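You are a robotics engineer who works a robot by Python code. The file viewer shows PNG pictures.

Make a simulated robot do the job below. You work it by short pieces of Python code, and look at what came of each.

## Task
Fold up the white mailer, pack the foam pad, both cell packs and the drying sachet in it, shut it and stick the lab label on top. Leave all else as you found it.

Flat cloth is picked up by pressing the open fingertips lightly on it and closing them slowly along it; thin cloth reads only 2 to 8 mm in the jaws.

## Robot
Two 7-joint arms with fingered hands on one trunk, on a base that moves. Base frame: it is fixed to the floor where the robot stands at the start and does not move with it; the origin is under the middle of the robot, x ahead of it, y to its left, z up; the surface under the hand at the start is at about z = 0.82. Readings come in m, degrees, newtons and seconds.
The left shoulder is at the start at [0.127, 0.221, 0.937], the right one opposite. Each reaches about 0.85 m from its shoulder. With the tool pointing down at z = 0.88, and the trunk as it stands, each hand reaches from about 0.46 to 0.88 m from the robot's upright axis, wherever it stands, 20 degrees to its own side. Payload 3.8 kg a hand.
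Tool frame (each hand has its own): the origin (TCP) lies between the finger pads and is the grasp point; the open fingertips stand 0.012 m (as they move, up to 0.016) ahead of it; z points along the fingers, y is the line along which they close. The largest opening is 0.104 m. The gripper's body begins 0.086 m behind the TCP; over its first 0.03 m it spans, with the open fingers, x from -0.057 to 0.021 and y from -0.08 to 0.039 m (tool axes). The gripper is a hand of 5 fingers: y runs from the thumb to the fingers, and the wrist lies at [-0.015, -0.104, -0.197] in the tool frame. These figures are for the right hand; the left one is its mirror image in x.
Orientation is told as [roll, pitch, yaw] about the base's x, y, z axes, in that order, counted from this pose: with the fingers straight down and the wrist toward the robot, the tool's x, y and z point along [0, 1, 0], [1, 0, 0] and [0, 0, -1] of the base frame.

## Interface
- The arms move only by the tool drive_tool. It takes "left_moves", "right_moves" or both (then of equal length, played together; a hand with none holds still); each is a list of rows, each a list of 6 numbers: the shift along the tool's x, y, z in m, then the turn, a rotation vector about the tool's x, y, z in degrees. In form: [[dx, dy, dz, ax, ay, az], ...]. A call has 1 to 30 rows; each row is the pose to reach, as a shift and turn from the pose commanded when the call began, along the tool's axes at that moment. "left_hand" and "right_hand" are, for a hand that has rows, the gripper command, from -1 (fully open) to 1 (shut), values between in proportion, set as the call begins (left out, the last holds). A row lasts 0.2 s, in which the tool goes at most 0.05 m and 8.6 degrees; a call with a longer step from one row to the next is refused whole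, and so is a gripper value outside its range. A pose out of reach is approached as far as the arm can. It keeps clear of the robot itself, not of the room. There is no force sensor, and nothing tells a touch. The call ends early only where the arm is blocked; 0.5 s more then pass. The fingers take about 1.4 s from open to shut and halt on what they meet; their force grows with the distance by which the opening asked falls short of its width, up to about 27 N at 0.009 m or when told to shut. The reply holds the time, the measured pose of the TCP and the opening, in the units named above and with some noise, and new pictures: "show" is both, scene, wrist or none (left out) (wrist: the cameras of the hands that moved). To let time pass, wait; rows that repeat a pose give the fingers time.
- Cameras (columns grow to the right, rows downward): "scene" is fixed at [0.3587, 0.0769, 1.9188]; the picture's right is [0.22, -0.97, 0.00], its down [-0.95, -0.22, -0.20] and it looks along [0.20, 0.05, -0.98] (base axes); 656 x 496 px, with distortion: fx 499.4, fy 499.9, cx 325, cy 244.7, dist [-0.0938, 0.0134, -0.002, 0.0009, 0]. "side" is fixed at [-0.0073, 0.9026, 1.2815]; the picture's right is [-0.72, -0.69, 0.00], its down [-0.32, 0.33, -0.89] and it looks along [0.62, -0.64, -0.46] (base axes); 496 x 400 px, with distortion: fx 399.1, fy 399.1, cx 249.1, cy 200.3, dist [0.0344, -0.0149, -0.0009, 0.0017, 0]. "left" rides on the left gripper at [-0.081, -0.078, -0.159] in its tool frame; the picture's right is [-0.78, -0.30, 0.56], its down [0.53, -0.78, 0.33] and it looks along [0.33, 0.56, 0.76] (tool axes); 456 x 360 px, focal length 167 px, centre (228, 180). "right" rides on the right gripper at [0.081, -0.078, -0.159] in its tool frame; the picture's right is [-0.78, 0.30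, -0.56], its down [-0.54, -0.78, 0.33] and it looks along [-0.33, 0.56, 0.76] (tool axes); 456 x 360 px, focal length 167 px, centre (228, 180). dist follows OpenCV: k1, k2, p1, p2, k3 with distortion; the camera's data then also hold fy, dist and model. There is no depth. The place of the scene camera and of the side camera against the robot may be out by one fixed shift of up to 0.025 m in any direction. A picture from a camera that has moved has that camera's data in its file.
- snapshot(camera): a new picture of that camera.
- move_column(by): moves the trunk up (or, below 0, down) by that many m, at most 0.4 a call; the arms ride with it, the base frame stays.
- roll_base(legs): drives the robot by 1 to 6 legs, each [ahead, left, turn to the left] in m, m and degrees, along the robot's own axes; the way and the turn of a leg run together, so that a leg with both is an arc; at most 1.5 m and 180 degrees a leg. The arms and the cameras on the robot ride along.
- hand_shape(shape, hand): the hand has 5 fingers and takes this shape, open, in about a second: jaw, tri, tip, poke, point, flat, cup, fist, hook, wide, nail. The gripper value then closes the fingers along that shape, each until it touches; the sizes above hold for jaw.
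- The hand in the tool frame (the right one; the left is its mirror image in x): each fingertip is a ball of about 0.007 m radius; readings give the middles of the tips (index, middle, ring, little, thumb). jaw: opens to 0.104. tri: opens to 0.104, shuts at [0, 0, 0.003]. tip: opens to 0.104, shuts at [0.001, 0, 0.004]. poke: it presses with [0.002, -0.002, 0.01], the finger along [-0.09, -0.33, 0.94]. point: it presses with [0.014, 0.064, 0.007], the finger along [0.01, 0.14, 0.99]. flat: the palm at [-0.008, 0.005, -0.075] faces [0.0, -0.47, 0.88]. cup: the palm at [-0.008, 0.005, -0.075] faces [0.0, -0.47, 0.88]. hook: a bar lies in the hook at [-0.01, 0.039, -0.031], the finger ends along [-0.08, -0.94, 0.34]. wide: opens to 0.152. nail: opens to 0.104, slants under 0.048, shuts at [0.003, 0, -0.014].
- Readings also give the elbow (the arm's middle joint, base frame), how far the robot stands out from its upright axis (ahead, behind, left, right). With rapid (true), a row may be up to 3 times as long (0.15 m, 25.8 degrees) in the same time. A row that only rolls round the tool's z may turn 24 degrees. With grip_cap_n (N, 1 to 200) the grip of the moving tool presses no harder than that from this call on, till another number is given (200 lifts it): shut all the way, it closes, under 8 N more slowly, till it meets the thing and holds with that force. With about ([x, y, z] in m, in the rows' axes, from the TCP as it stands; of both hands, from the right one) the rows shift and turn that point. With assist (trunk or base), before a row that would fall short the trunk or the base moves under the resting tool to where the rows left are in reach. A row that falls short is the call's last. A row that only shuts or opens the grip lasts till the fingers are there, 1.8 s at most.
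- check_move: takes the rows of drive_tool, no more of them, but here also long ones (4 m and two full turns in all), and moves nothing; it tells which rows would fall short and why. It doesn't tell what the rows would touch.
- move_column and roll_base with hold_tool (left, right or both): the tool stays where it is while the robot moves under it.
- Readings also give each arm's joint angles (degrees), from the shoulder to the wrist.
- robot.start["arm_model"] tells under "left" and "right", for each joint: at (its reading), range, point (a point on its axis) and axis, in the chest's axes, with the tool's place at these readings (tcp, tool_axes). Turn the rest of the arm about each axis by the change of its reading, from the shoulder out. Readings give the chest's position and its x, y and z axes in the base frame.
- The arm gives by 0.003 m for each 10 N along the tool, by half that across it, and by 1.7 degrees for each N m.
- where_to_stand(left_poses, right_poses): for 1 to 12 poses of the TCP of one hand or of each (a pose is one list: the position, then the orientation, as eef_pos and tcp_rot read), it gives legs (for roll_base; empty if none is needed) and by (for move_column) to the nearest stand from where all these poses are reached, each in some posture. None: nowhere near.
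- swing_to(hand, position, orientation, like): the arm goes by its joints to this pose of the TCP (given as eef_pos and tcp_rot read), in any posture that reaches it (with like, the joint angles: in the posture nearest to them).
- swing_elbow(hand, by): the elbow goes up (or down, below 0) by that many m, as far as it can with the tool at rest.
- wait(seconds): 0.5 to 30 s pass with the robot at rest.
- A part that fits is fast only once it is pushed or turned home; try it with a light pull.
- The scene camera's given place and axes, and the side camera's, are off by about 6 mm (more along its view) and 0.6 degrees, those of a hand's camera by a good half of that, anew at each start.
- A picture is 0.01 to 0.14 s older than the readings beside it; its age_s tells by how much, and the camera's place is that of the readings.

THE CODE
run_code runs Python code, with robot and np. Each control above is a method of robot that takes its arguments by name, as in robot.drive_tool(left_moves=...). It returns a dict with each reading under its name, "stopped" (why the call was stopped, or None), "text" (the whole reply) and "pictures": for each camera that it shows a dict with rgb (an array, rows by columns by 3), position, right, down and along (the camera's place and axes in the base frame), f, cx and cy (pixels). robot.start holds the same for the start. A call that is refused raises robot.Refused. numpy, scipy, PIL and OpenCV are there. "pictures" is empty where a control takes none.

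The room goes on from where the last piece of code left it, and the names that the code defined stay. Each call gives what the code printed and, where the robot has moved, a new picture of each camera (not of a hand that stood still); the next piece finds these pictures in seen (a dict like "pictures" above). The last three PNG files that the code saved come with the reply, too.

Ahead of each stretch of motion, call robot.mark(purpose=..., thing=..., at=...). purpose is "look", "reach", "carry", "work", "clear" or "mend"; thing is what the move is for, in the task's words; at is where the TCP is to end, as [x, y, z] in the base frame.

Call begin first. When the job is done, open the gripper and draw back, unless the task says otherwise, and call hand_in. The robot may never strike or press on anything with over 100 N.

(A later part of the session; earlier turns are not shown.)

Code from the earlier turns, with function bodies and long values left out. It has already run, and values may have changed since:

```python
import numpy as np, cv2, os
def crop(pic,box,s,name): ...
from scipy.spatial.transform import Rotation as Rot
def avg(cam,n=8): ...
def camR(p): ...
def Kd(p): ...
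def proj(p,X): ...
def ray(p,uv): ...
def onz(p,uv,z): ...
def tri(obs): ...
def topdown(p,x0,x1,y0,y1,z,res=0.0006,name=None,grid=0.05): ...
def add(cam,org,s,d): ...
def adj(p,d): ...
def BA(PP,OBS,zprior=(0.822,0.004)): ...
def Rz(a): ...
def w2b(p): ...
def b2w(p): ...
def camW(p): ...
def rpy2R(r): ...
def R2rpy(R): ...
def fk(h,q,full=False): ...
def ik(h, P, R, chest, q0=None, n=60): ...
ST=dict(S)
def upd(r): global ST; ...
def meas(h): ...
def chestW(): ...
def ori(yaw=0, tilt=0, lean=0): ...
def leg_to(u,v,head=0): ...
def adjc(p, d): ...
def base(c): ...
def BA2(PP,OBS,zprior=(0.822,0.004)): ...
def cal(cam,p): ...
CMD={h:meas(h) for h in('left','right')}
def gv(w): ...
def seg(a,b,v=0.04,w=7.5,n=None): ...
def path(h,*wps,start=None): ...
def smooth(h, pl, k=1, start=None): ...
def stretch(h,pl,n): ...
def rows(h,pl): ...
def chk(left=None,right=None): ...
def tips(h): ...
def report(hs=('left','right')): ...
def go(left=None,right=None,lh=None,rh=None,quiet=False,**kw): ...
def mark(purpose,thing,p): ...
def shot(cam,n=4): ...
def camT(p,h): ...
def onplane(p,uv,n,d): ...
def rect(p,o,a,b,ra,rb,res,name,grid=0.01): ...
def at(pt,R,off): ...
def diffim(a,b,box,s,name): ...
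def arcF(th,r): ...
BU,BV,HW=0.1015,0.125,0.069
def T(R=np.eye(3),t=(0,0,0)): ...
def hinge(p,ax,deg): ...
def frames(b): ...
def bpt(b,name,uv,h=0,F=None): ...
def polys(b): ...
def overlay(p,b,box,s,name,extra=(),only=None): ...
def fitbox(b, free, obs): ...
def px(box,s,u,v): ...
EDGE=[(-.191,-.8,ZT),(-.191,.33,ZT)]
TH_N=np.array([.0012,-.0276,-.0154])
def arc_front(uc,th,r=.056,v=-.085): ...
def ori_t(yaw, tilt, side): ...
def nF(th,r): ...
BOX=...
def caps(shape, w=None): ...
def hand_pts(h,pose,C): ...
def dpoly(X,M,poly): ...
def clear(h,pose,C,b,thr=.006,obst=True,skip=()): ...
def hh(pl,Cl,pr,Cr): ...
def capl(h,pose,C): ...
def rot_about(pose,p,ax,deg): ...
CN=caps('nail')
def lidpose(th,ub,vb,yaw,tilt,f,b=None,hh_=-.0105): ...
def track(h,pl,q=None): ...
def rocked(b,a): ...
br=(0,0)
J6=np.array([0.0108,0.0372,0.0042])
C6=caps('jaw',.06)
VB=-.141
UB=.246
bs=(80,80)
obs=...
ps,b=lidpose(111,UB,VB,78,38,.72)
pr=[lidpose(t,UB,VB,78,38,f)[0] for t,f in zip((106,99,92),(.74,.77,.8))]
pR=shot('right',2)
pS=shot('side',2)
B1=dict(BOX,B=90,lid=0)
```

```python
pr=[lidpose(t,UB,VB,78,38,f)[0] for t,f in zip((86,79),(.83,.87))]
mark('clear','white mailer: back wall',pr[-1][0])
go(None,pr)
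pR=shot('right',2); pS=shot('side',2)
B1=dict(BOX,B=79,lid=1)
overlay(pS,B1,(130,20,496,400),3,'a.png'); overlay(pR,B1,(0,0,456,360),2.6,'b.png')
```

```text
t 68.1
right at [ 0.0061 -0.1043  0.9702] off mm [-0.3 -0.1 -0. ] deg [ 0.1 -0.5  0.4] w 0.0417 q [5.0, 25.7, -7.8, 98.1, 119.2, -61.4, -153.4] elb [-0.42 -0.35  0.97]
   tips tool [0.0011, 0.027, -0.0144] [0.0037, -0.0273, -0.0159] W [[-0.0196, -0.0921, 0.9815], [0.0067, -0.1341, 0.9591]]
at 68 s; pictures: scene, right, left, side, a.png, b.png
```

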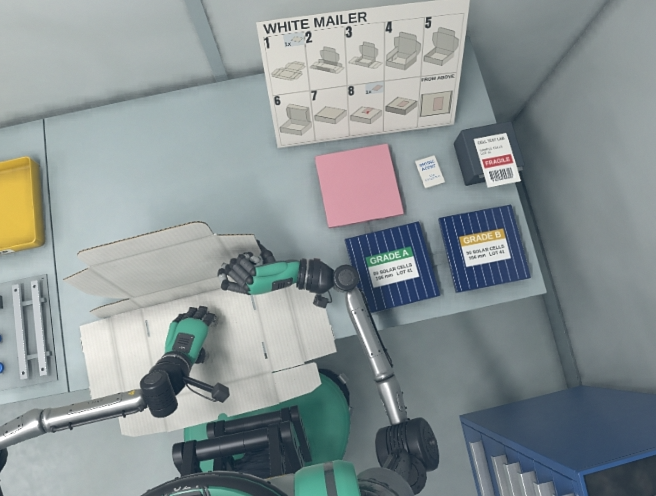

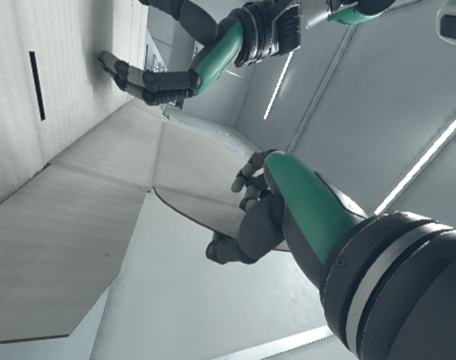

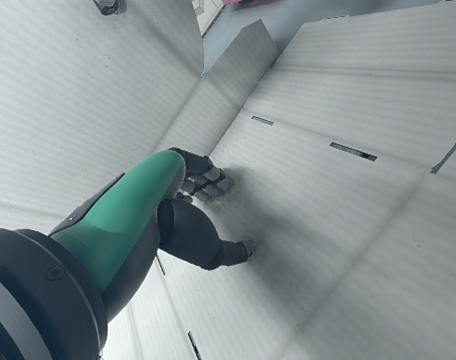

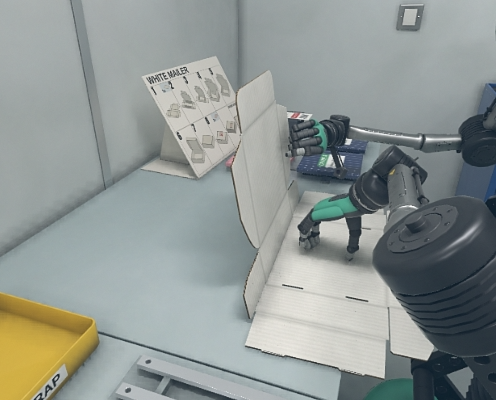

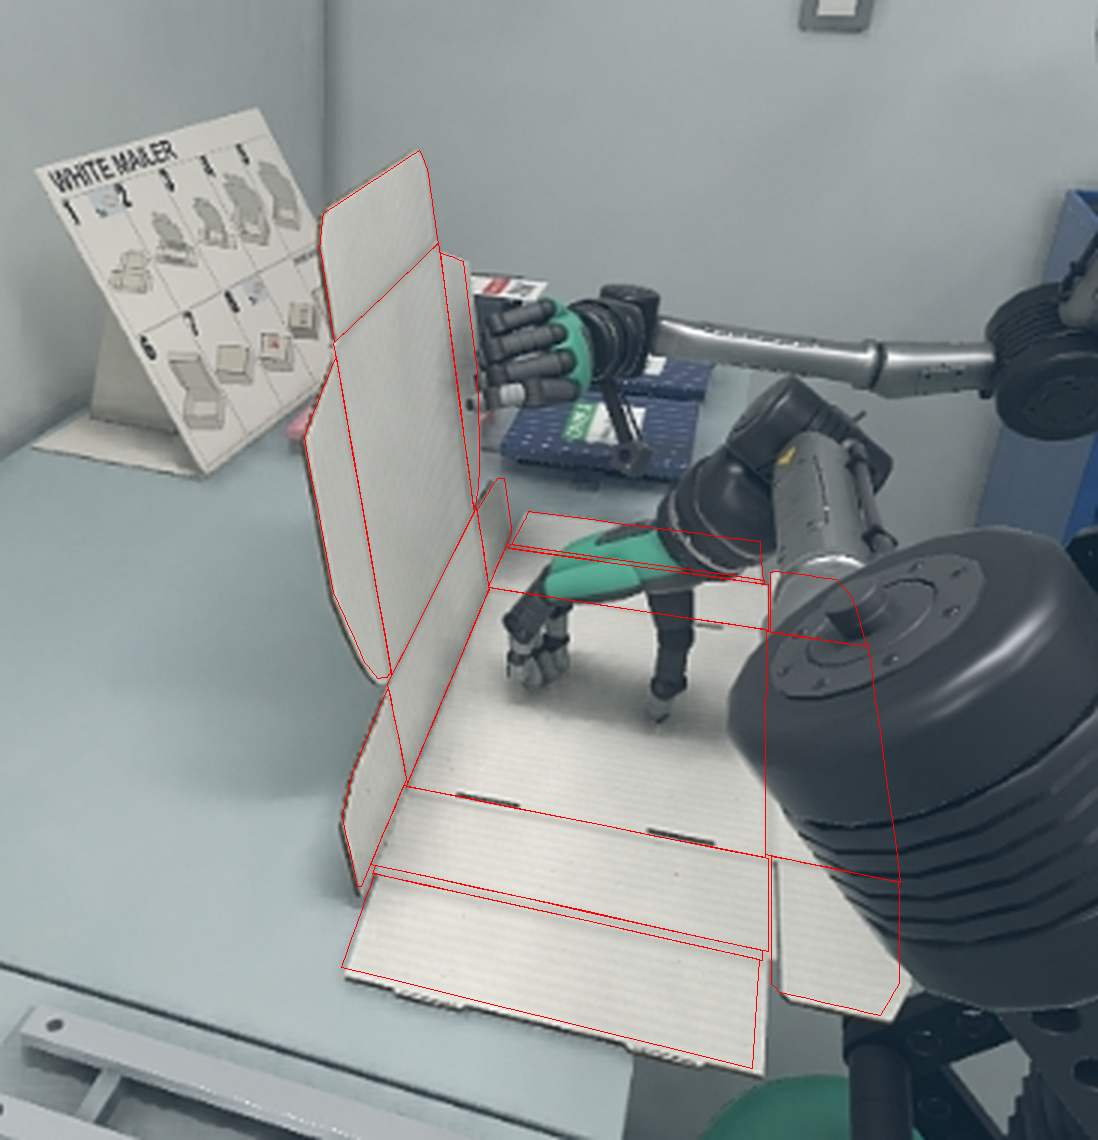

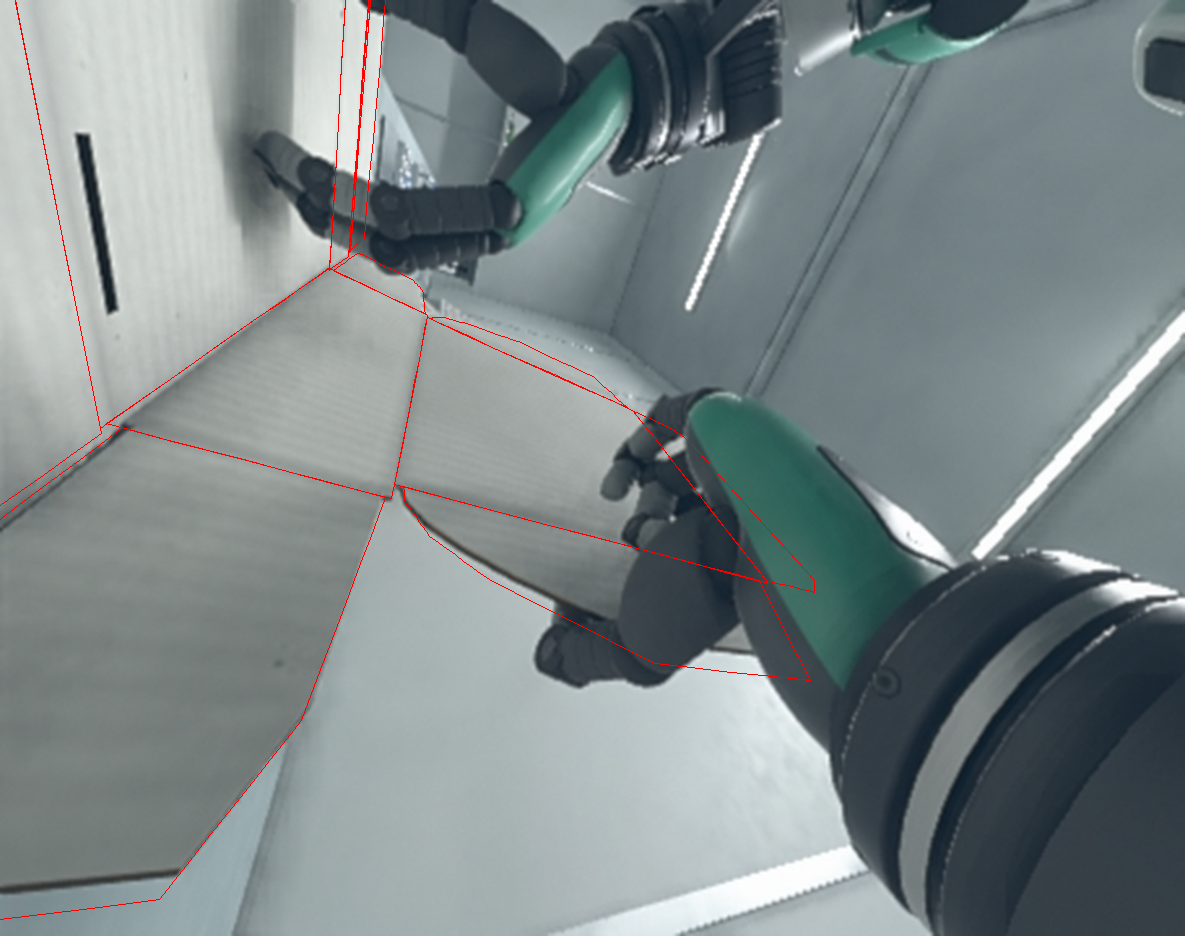

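```python
def lidpose2(th,yaw,tilt,rot,ub=UB,vb=VB):
    b=dict(BOX,B=th); p=bpt(b,'lid',(ub,vb),-.0105)
    return at(p,Rot.from_rotvec([0,-np.radians(rot),0]).as_matrix()@ori(yaw,tilt),TH_N)
bb=dict(BOX,B=114.5,lid=4,dR=7)
print('left',clear('left',meas('left'),C6,bb,skip=('base',),obst=False,thr=.012))
q0=[-12.4,23.8,-0.6,110.0,121.6,-64.7,-169.0]
for yaw,tilt,rot in[(78,38,80),(78,46,78),(72,46,78),(72,52,76),(66,50,76),(84,48,76),(78,54,74)]:
    ps=lidpose2(120,yaw,tilt,rot); q,e,m,el=ik('right',*ps,chestW(),q0,n=12)
    print(yaw,tilt,rot,q.round(0),round(e,3),clear('right',ps,CN,bb,thr=.012))
    chk(None,path('right',ps))
```

```text
left {'ring/B': 4, 'middle/B': 7, 'little/B': 1, 'palm/lid': 0, 'ring/lid': 4, 'middle/lid': 9, 'little/lid': 0}
78 38 80 [ -17.   18.    4.  113.  117.  -69. -168.] 0.0 {'index/lid': 10, 'curled/lid': 6, 'thumb/dR': -6, 'curled/dR': -5, 'thenar/dR': 8}
right every row is in reach
right fingertips at the last pose, as now bent (base frame): [[0.366, 0.245, 0.966], [0.379, 0.2, 0.968], [0.382, 0.19, 0.982], [0.382, 0.182, 0.993], [0.411, 0.218, 0.948]]
78 46 78 [ -12.   20.    3.  107.  120.  -77. -167.] 0.0 {'curled/lid': 11, 'thumb/dR': -5, 'palm/dR': 11, 'curled/dR': -6, 'thenar/dR': 5}
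right every row is in reach
right fingertips at the last pose, as now bent (base frame): [[0.363, 0.238, 0.967], [0.382, 0.196, 0.968], [0.386, 0.186, 0.982], [0.388, 0.178, 0.992], [0.411, 0.218, 0.948]]
72 46 78 [ -12.   17.    3.  105.  123.  -79. -169.] 0.0 {'index/lid': 11, 'thumb/dR': -5, 'curled/dR': -6, 'thenar/dR': 8, 'cam/iR': 1, 'cam/table': 2}
right every row is in reach
right fingertips at the last pose, as now bent (base frame): [[0.364, 0.237, 0.971], [0.382, 0.195, 0.967], [0.387, 0.183, 0.98], [0.389, 0.174, 0.989], [0.411, 0.218, 0.948]]
72 52 76 [  -9.   18.    2.  101.  126.  -84. -168.] 0.0 {'thumb/dR': -5, 'palm/dR': 10, 'curled/dR': -8, 'thenar/dR': 6, 'cam/iR': -2, 'cam/table': 0}
right every row is in reach
right fingertips at the last pose, as now bent (base frame): [[0.363, 0.232, 0.972], [0.385, 0.192, 0.967], [0.391, 0.181, 0.98], [0.394, 0.172, 0.989], [0.411, 0.218, 0.948]]
66 50 76 [ -10.   14.    4.  100.  128.  -84. -170.] 0.0 {'index/lid': 10, 'thumb/dR': -5, 'index/dR': 12, 'thenar/dR': 9, 'curled/dR': -7, 'cam/iR': -12, 'cam/table': -10}
right every row is in reach
right fingertips at the last pose, as now bent (base frame): [[0.365, 0.233, 0.976], [0.384, 0.192, 0.966], [0.39, 0.18, 0.978], [0.393, 0.17, 0.986], [0.411, 0.219, 0.948]]
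84 48 76 [ -10.   25.    1.  109.  118.  -77. -163.] 0.0 {'curled/lid': 9, 'thumb/dR': -5, 'palm/dR': 5, 'curled/dR': -8, 'thenar/dR': 2}
right every row is in reach
right fingertips at the last pose, as now bent (base frame): [[0.362, 0.237, 0.965], [0.383, 0.196, 0.97], [0.388, 0.187, 0.985], [0.39, 0.181, 0.996], [0.411, 0.218, 0.948]]
78 54 74 [  -7.   22.    1.  102.  124.  -84. -164.] 0.0 {'thumb/dR': -5, 'palm/dR': 5, 'curled/dR': -8, 'thenar/dR': 3}
right every row is in reach
right fingertips at the last pose, as now bent (base frame): [[0.362, 0.231, 0.97], [0.386, 0.192, 0.969], [0.393, 0.182, 0.983], [0.396, 0.174, 0.993], [0.411, 0.218, 0.948]]
at 68 s; pictures: scene, side
```

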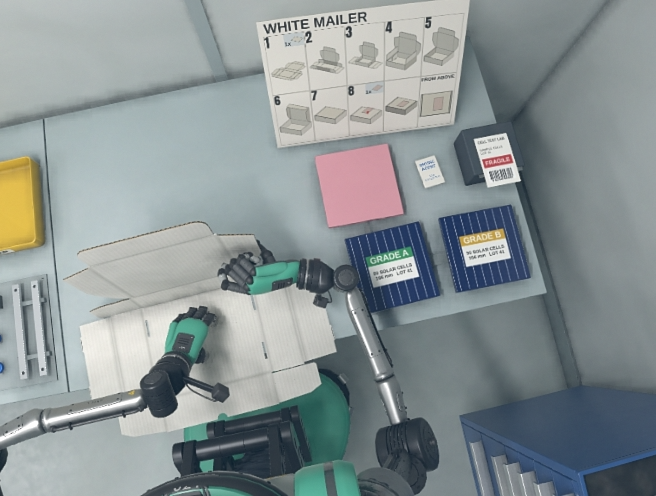

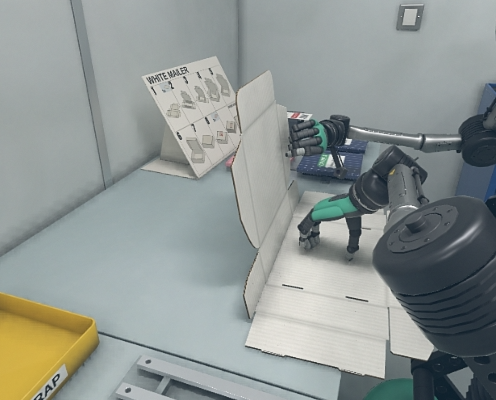

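```python
pr=[lidpose2(t,78,38,r) for t,r in((87,71),(96,74),(105,77),(113,79),(118,80),(120,80),(120,80))]
mark('work','white mailer: overbend the back wall',pr[-1][0])
go(None,pr,quiet=True); pSo=shot('side',1)
pr=[lidpose2(t,78,38,r) for t,r in((112,79),(102,76),(93,73),(86,71))]
e=lidpose2(85,78,38,68,vb=-.16); e2=lidpose2(85,76,36,62,vb=-.245)
pr+=path('right',e+(.02,),e2+(.03,),start=pr[-1])
mark('clear','white mailer: back wall',pr[-1][0])
go(None,pr)
pS=shot('side',2); pSc=shot('scene',3)
overlay(pSo,dict(BOX,B=114,lid=4),(130,20,496,400),2.5,'b.png')
B1=dict(BOX,B=86,lid=.5)
overlay(pS,B1,(130,20,496,400),3,'a.png'); overlay(pSc,B1,(50,200,370,450),3.6,'c.png',[EDGE])
```

```text
t 72.3
right at [-0.002  -0.2081  0.9737] off mm [-0.1  0.8 -0.3] deg [0.  0.2 0.2] w 0.0409 q [0.8, 31.4, 4.8, 95.9, 123.9, -69.6, -145.2] elb [-0.43 -0.38  0.99]
   tips tool [0.0011, 0.027, -0.0144] [0.002, -0.0278, -0.0157] W [[-0.0252, -0.1949, 0.9886], [-0.0032, -0.2384, 0.9635]]
at 72 s; pictures: scene, right, side, b.png, a.png, c.png
```

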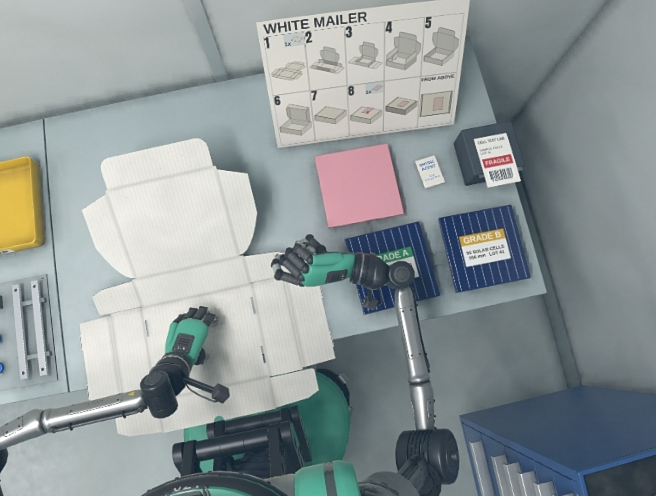

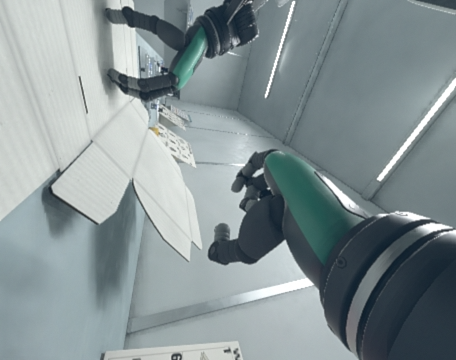

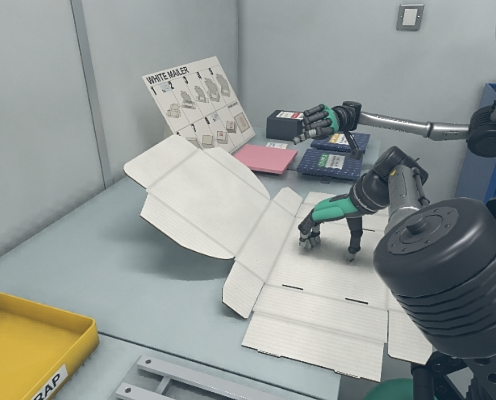

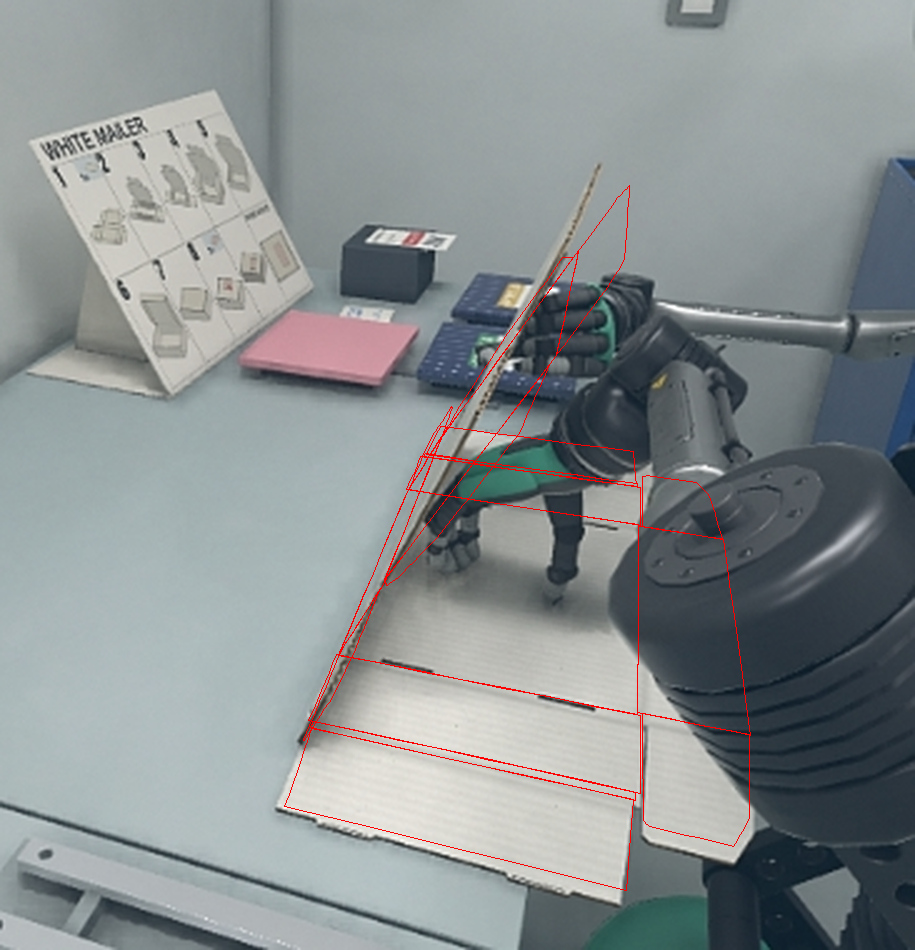

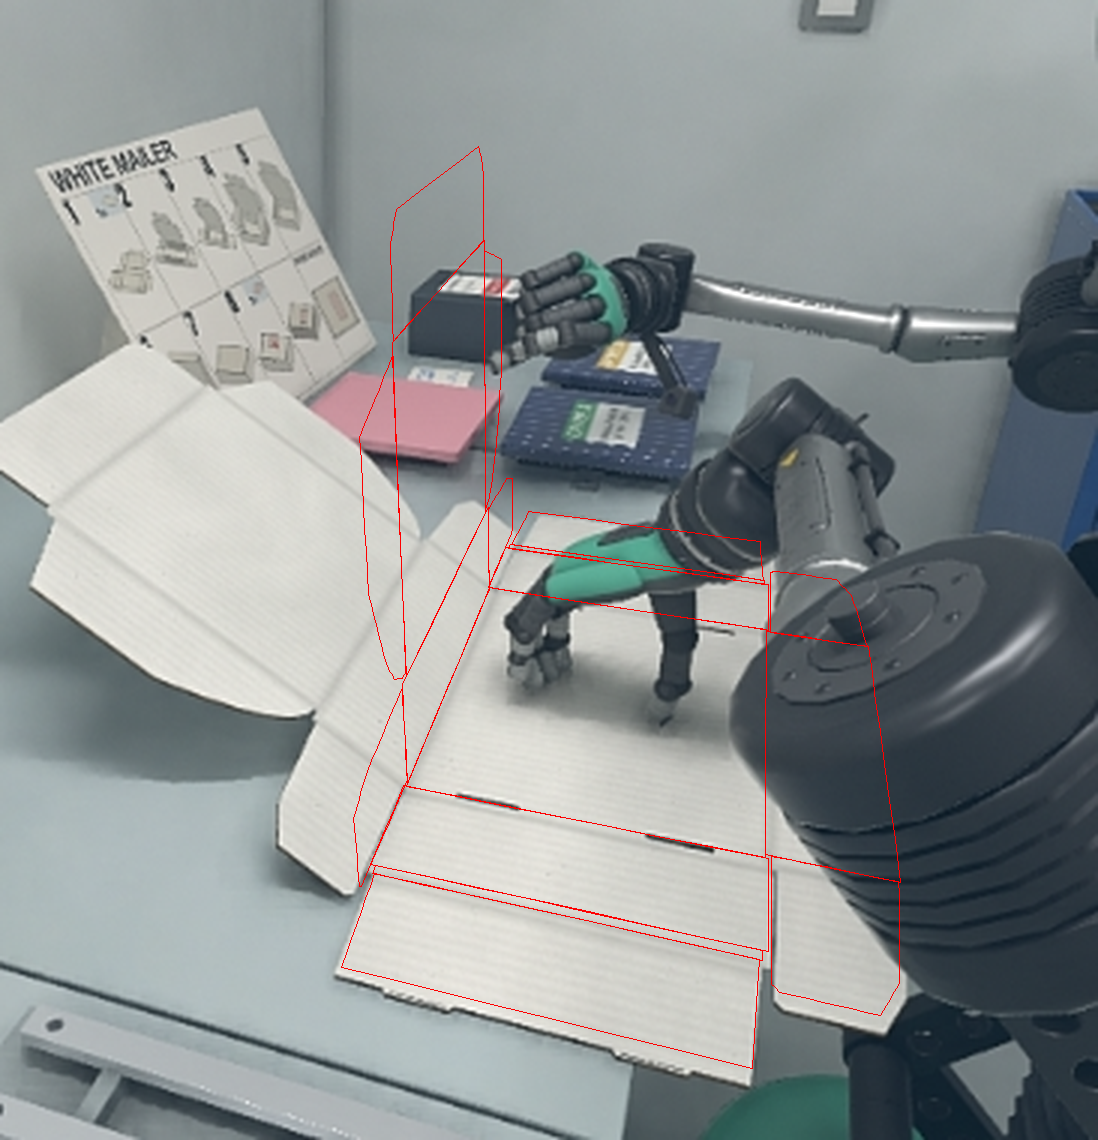

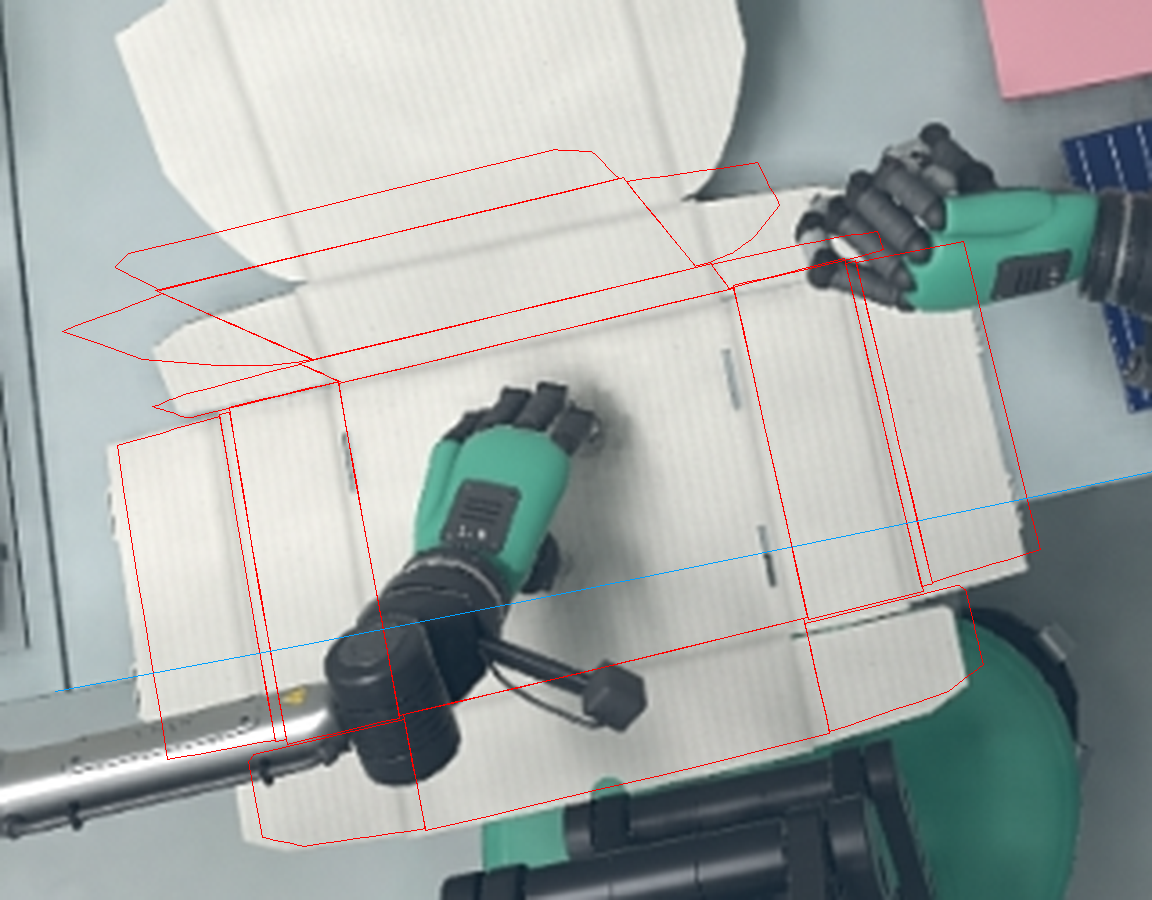

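```python
pS=shot('side',4); pSc=shot('scene',4); pR=shot('right',4)
b1=(110,110,430,380); b2=(60,120,360,450)
crop(pS,b1,4,'a.png'); crop(pSc,b2,3.6,'b.png'); crop(pR,(0,0,280,300),4,'c.png')
```

```text
at 72 s; pictures: a.png, b.png, c.png
```

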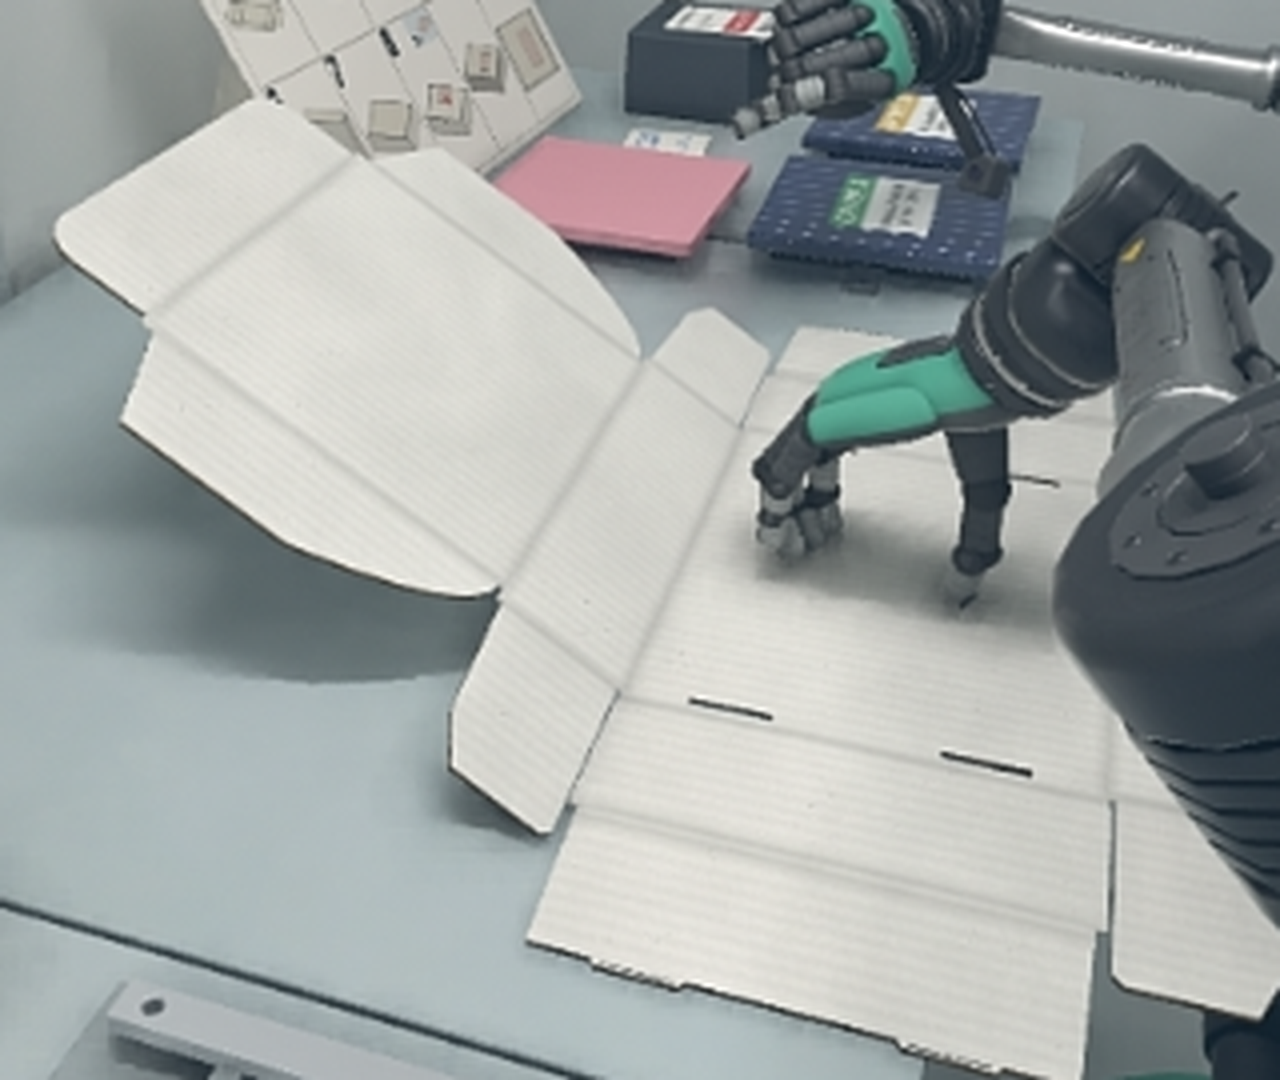

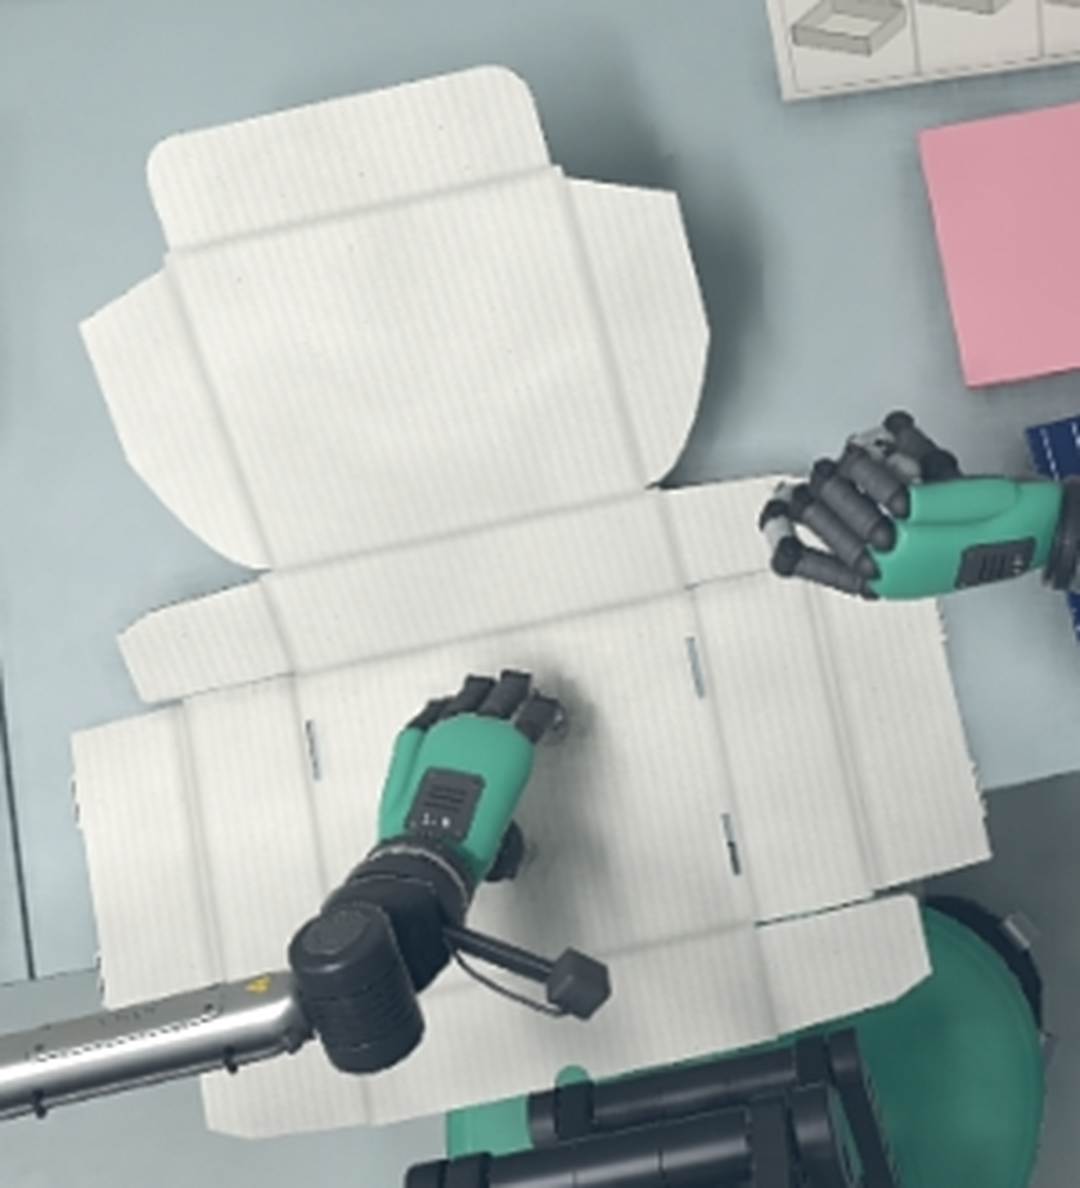

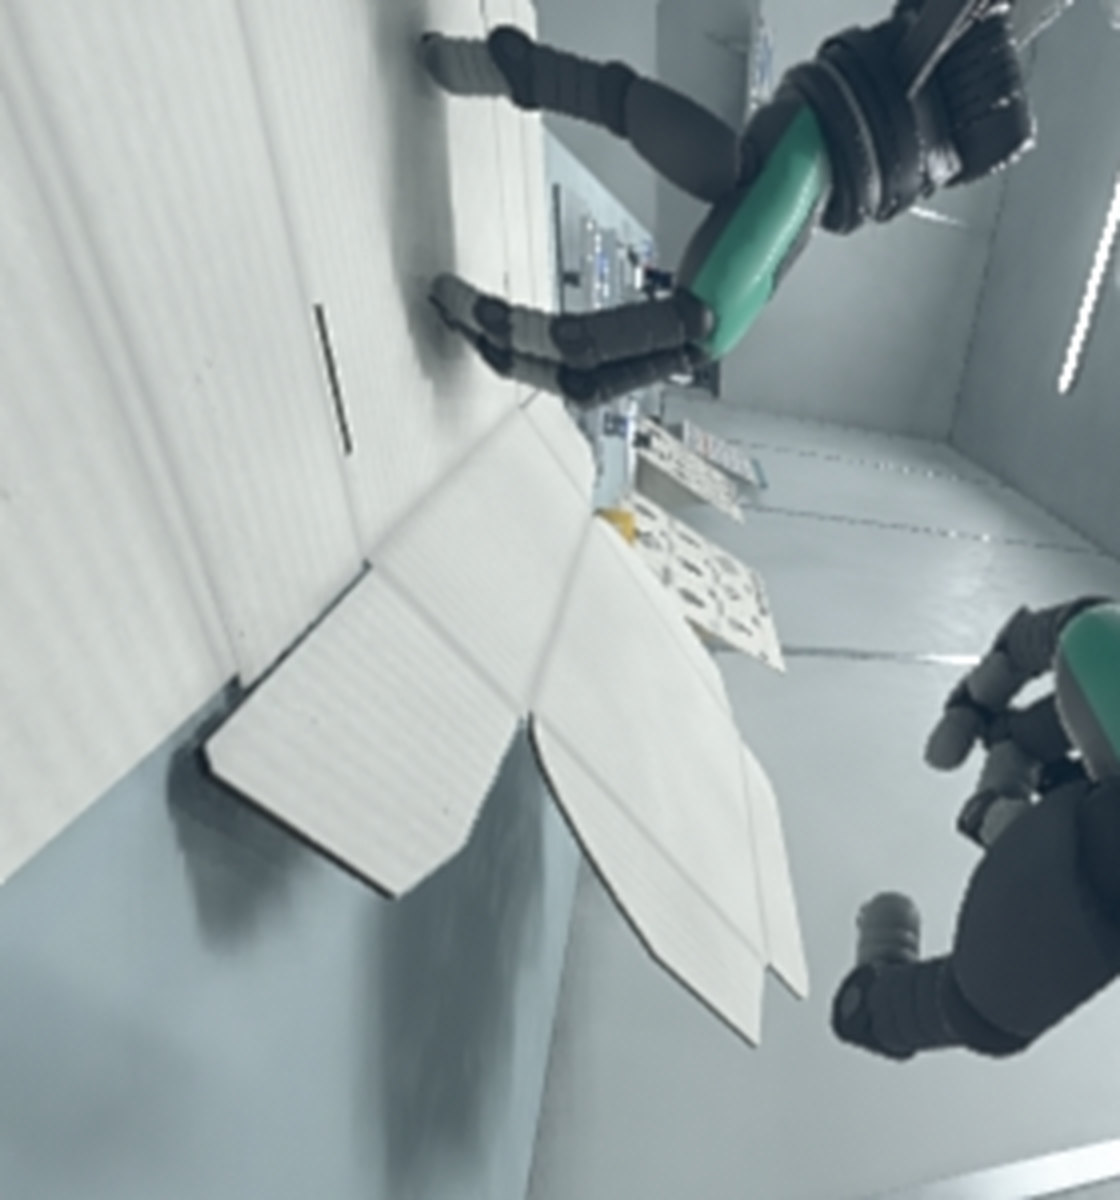

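```python
def O(p,box,s,L): return [(p,k,uv,px(box,s,*q)) for k,uv,q in L]
obs=O(pS,b1,4,[('dL',(.3426,.1748),(121,420)),('dL',(.2585,.1748),(283,542)),('eBL',(.1527,.2197),(450,766)),('iL',(.096,.2685),(527,939)),('base',(.1025,.124),(619,691)),('lid',(.173,.114),(498,590)),('lid',(.370,.1138),(143,318)),('lid',(.370,-.1138),(366,158)),('dR',(.3426,-.1748),(440,150)),('eBR',(.1527,-.2197),(714,309)),('base',(-.1035,.124),(1113,802))])
obs+=O(pSc,b2,3.6,[('dL',(.3426,.1748),(79,326)),('dR',(.3426,-.1748),(677,193)),('lid',(.370,.1138),(165,255)),('lid',(.370,-.1138),(561,166)),('iL',(.096,.2685),(72,733)),('iR',(-.096,-.2685),(991,856)),('eBL',(.1527,.2197),(117,637)),('eFR',(-.1527,-.2197),(932,972)),('lid',(.173,-.114),(648,487))])
obs+=O(pR,(0,0),4,[('eBR',(.1527,-.2197),(398,895)),('lid',(.173,-.114),(531,716)),('base',(.1025,-.124),(368,565)),('dR',(.3426,-.1748),(759,1044))])
BOX=fitbox(dict(BOX,B=38),['u','v','yaw','B','lid','dR','dL','eBL','eBR'],obs)
```

```text
{'u': -0.1408, 'v': 0.0083, 'yaw': 0.9826, 'B': 30.2843, 'lid': 2.903, 'dR': 0.5662, 'dL': 0.6156, 'eBL': 1.3258, 'eBR': 0.6434} res [ 0.6  0.1  0.6  0.4  0.1 -0.3  0.   0.2  0.3  0.7  0.1 -0.4  1.3  0.5
 -1.3 -0.9 -0.  -0.3 -1.2  0.3 -1.  -0.6  0.  -0.9  0.1 -0.8  0.4 -0.5
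 -0.4 -0.   0.2 -0.   0.5  0.5  0.2 -0.7  0.4 -0.2 -0.7 -0.7  0.2 -0.4
 -0.4 -0.7  0.7 -1.3  0.1  0.3]
at 72 s; pictures: none, as the robot has not moved
```

```python
def bw(b,p): return bpt(b,'base',p[:2],p[2])      # box coordinates -> W
def bR(b,R): return Rz(np.radians(b['yaw']))@R
def frontpose(th,v=-.09,r=.057):
    b=dict(BOX,F=th); p=bpt(b,'F',(-BU-r,v),-.0102)
    return at(p,bR(BOX,ori(35,35-42*np.clip(th,0,160)/160)),TH_N),b
HOLD3=at(bw(BOX,(.035,.035,.0045)),bR(BOX,ori(-72,0)),J6)
for th in(-10,0,30,60,90,120,140,160):
    ps,b=frontpose(th); print(th,clear('right',ps,CN,b),clear('left',HOLD3,C6,b,skip=('base',),obst=False),hh(HOLD3,C6,ps,CN))
DB=np.array([-.125,0,0])
cw=chestW(); cw=(cw[0]+DB,cw[1]); q=[53.2,54.5,-124.1,124.6,-61.3,-62.5,115.0]
for th in(-10,30,90,160): q,e,m,el=ik('right',*frontpose(th)[0],cw,q); print(q.round(0),round(e,3))
print(ik('left',*HOLD3,cw,ST['left_joint angles'])[:2])
X,r_,N=hand_pts('right',frontpose(-10)[0],CN); print((X[:,0]-r_).min(), X[N=='cam'][-1])
```

```text
-10 {'thumb/F': -1} {} (138, 'index', 'index')
0 {'thumb/F': 0} {} (140, 'index', 'index')
30 {'thumb/F': 0} {} (131, 'index', 'index')
60 {'thumb/F': 0} {} (111, 'palm', 'index')
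90 {'thumb/F': 0} {} (87, 'index', 'index')
120 {'thumb/F': 0} {} (62, 'index', 'index')
140 {'thumb/F': 0} {} (46, 'index', 'index')
160 {'thumb/F': 0} {} (37, 'index', 'index')
[ -5.  53. -53. 120. -67. -22.  97.] 0.0
[ -1.  57. -52. 130. -26. -29.  63.] 0.0
[ 19.  52. -53. 130.  17. -50.  35.] 0.0
[ 39.  39. -61. 108.  38. -65.  24.] 0.0
(array([ 43.57634949,  40.12880374, -57.89623293,  92.2583961 ,
        74.3960134 , -55.30362156, -35.26934444]), np.float64(2.833885626914799e-16))
-0.47410684045795126 [-0.45410684 -0.09630712  0.89527463]
at 72 s; pictures: none, as the robot has not moved
```

```python
pl=smooth('left',path('left',(CMD['left'][0]+[0,.003,.02],None,.012),(HOLD3[0]+[0,0,.022],HOLD3[1],.03,7)))
f0=frontpose(-10)[0]
PRE=(f0[0]+[.135-.03,-.005,.075],f0[1])
pr=smooth('right',path('right',PRE+(.035,7)))
for ps in pr: print(clear('right',ps,CN,BOX,thr=.015),hh(pl[-1],C6,ps,CN))
chk(pl,pr)
for q,e in track('right',pr): print(q.round(0),round(e,3))
```

```text
{} (213, 'middle', 'index')
{} (197, 'middle', 'index')
{} (181, 'middle', 'index')
{} (166, 'middle', 'index')
{} (152, 'middle', 'index')
{} (138, 'middle', 'index')
{} (125, 'middle', 'index')
{} (112, 'index', 'index')
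{} (99, 'index', 'index')
{} (87, 'index', 'index')
{} (76, 'index', 'index')
left every row is in reach
left fingertips at the last pose, as now bent (base frame): [[0.31, 0.368, 0.848], [0.323, 0.379, 0.848], [0.335, 0.39, 0.851], [0.347, 0.4, 0.864], [0.262, 0.427, 0.849]]
right every row is in reach
right fingertips at the last pose, as now bent (base frame): [[0.325, 0.262, 0.906], [0.312, 0.218, 0.915], [0.323, 0.204, 0.92], [0.331, 0.194, 0.925], [0.302, 0.222, 0.875]]
[  -3.   18.   14.  102.  110.  -74. -134.] 0.0
[  -7.   15.   15.  107.  106.  -70. -128.] 0.0
[ -13.   13.   13.  112.  104.  -65. -123.] 0.0
[ -18.   13.   11.  117.  102.  -59. -117.] 0.0
[ -22.   14.    9.  121.   99.  -52. -111.] 0.0
[ -27.   15.    6.  125.   96.  -45. -105.] 0.0
[-31.  18.   2. 128.  92. -37. -97.] 0.0
[-34.  24.  -3. 131.  87. -27. -86.] 0.0
[-35.  33.  -9. 133.  71. -15. -64.] 0.0
[-37.  29. -11. 135.  52. -17. -45.] 0.0
[-39.  24. -13. 136.  38. -20. -32.] 0.0
at 72 s; pictures: scene, side
```

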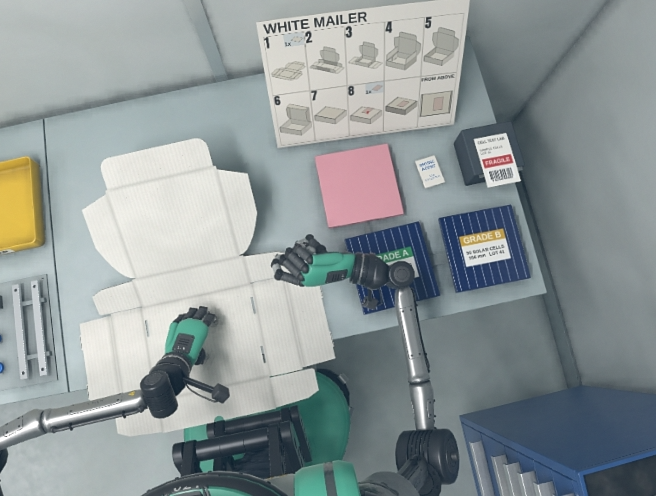

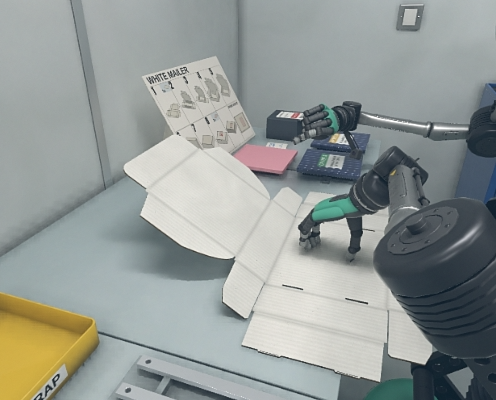

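```python
mark('reach','white mailer: front wall',PRE[0])
go(stretch('left',pl,len(pr)),pr)
mark('reach','white mailer: front wall',PRE[0]+[-.135,0,0])
r=upd(robot.roll_base(legs=[[-.135,0,0]],hold_tool='left')); print(r['stopped'],r['robot x, y, heading']); report()
print(b2w(np.r_[ST['robot x, y, heading'][:2],0]))
pR=shot('right',3); pL=shot('left',3)
overlay(pR,BOX,(0,0,456,360),2.6,'a.png',[EDGE]); overlay(pL,BOX,(0,0,456,360),2.6,'b.png',[EDGE])
```

```text
t 75.0
left at [-0.1285  0.0775  0.8522] off mm [0.2 1.9 0. ] deg [-0.3  0.1 -0.1] w 0.0603 q [75.9, 60.1, -105.6, 122.0, 68.6, -32.5, -5.5] elb [-0.29  0.45  1.18]
   tips tool [-0.0059, 0.0369, 0.0038] [0.0002, -0.038, 0.0031] W [[-0.1222, 0.0406, 0.8485], [-0.1407, 0.1135, 0.849]]
right at [-0.163  -0.0706  0.8811] off mm [0.9 1.3 1.3] deg [-0. -0.  0.] w 0.0412 q [-41.1, 13.9, -10.2, 136.1, 48.0, -26.1, -48.6] elb [-0.63 -0.29  1.01]
   tips tool [0.0011, 0.027, -0.0144] [0.002, -0.0278, -0.0157] W [[-0.1525, -0.0616, 0.9084], [-0.1899, -0.0877, 0.878]]
None [-0.1135, 0.1174, 24.7]
left at [-0.1314  0.079   0.8522] off mm [-2.8  3.5  0. ] deg [-0.2  0.2  0.2] w 0.0603 q [77.9, 45.0, -99.9, 92.1, 98.5, -36.4, -33.6] elb [-0.37  0.4   1.17]
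   tips tool [-0.0059, 0.0369, 0.0038] [0.0002, -0.038, 0.0031] W [[-0.1249, 0.0422, 0.8485], [-0.1438, 0.115, 0.849]]
right at [-0.2993 -0.0694  0.8783] off mm [-135.4    2.5   -1.5] deg [-0.1 -0.   0.3] w 0.0412 q [-41.2, 14.0, -10.2, 136.2, 48.1, -26.1, -48.7] elb [-0.77 -0.29  1.01]
   tips tool [0.0011, 0.027, -0.0144] [0.002, -0.0278, -0.0157] W [[-0.2888, -0.0603, 0.9056], [-0.3261, -0.0866, 0.8752]]
[-0.61167612 -0.00944972  0.        ]
at 78 s; pictures: scene, right, left, side, a.png, b.png
```

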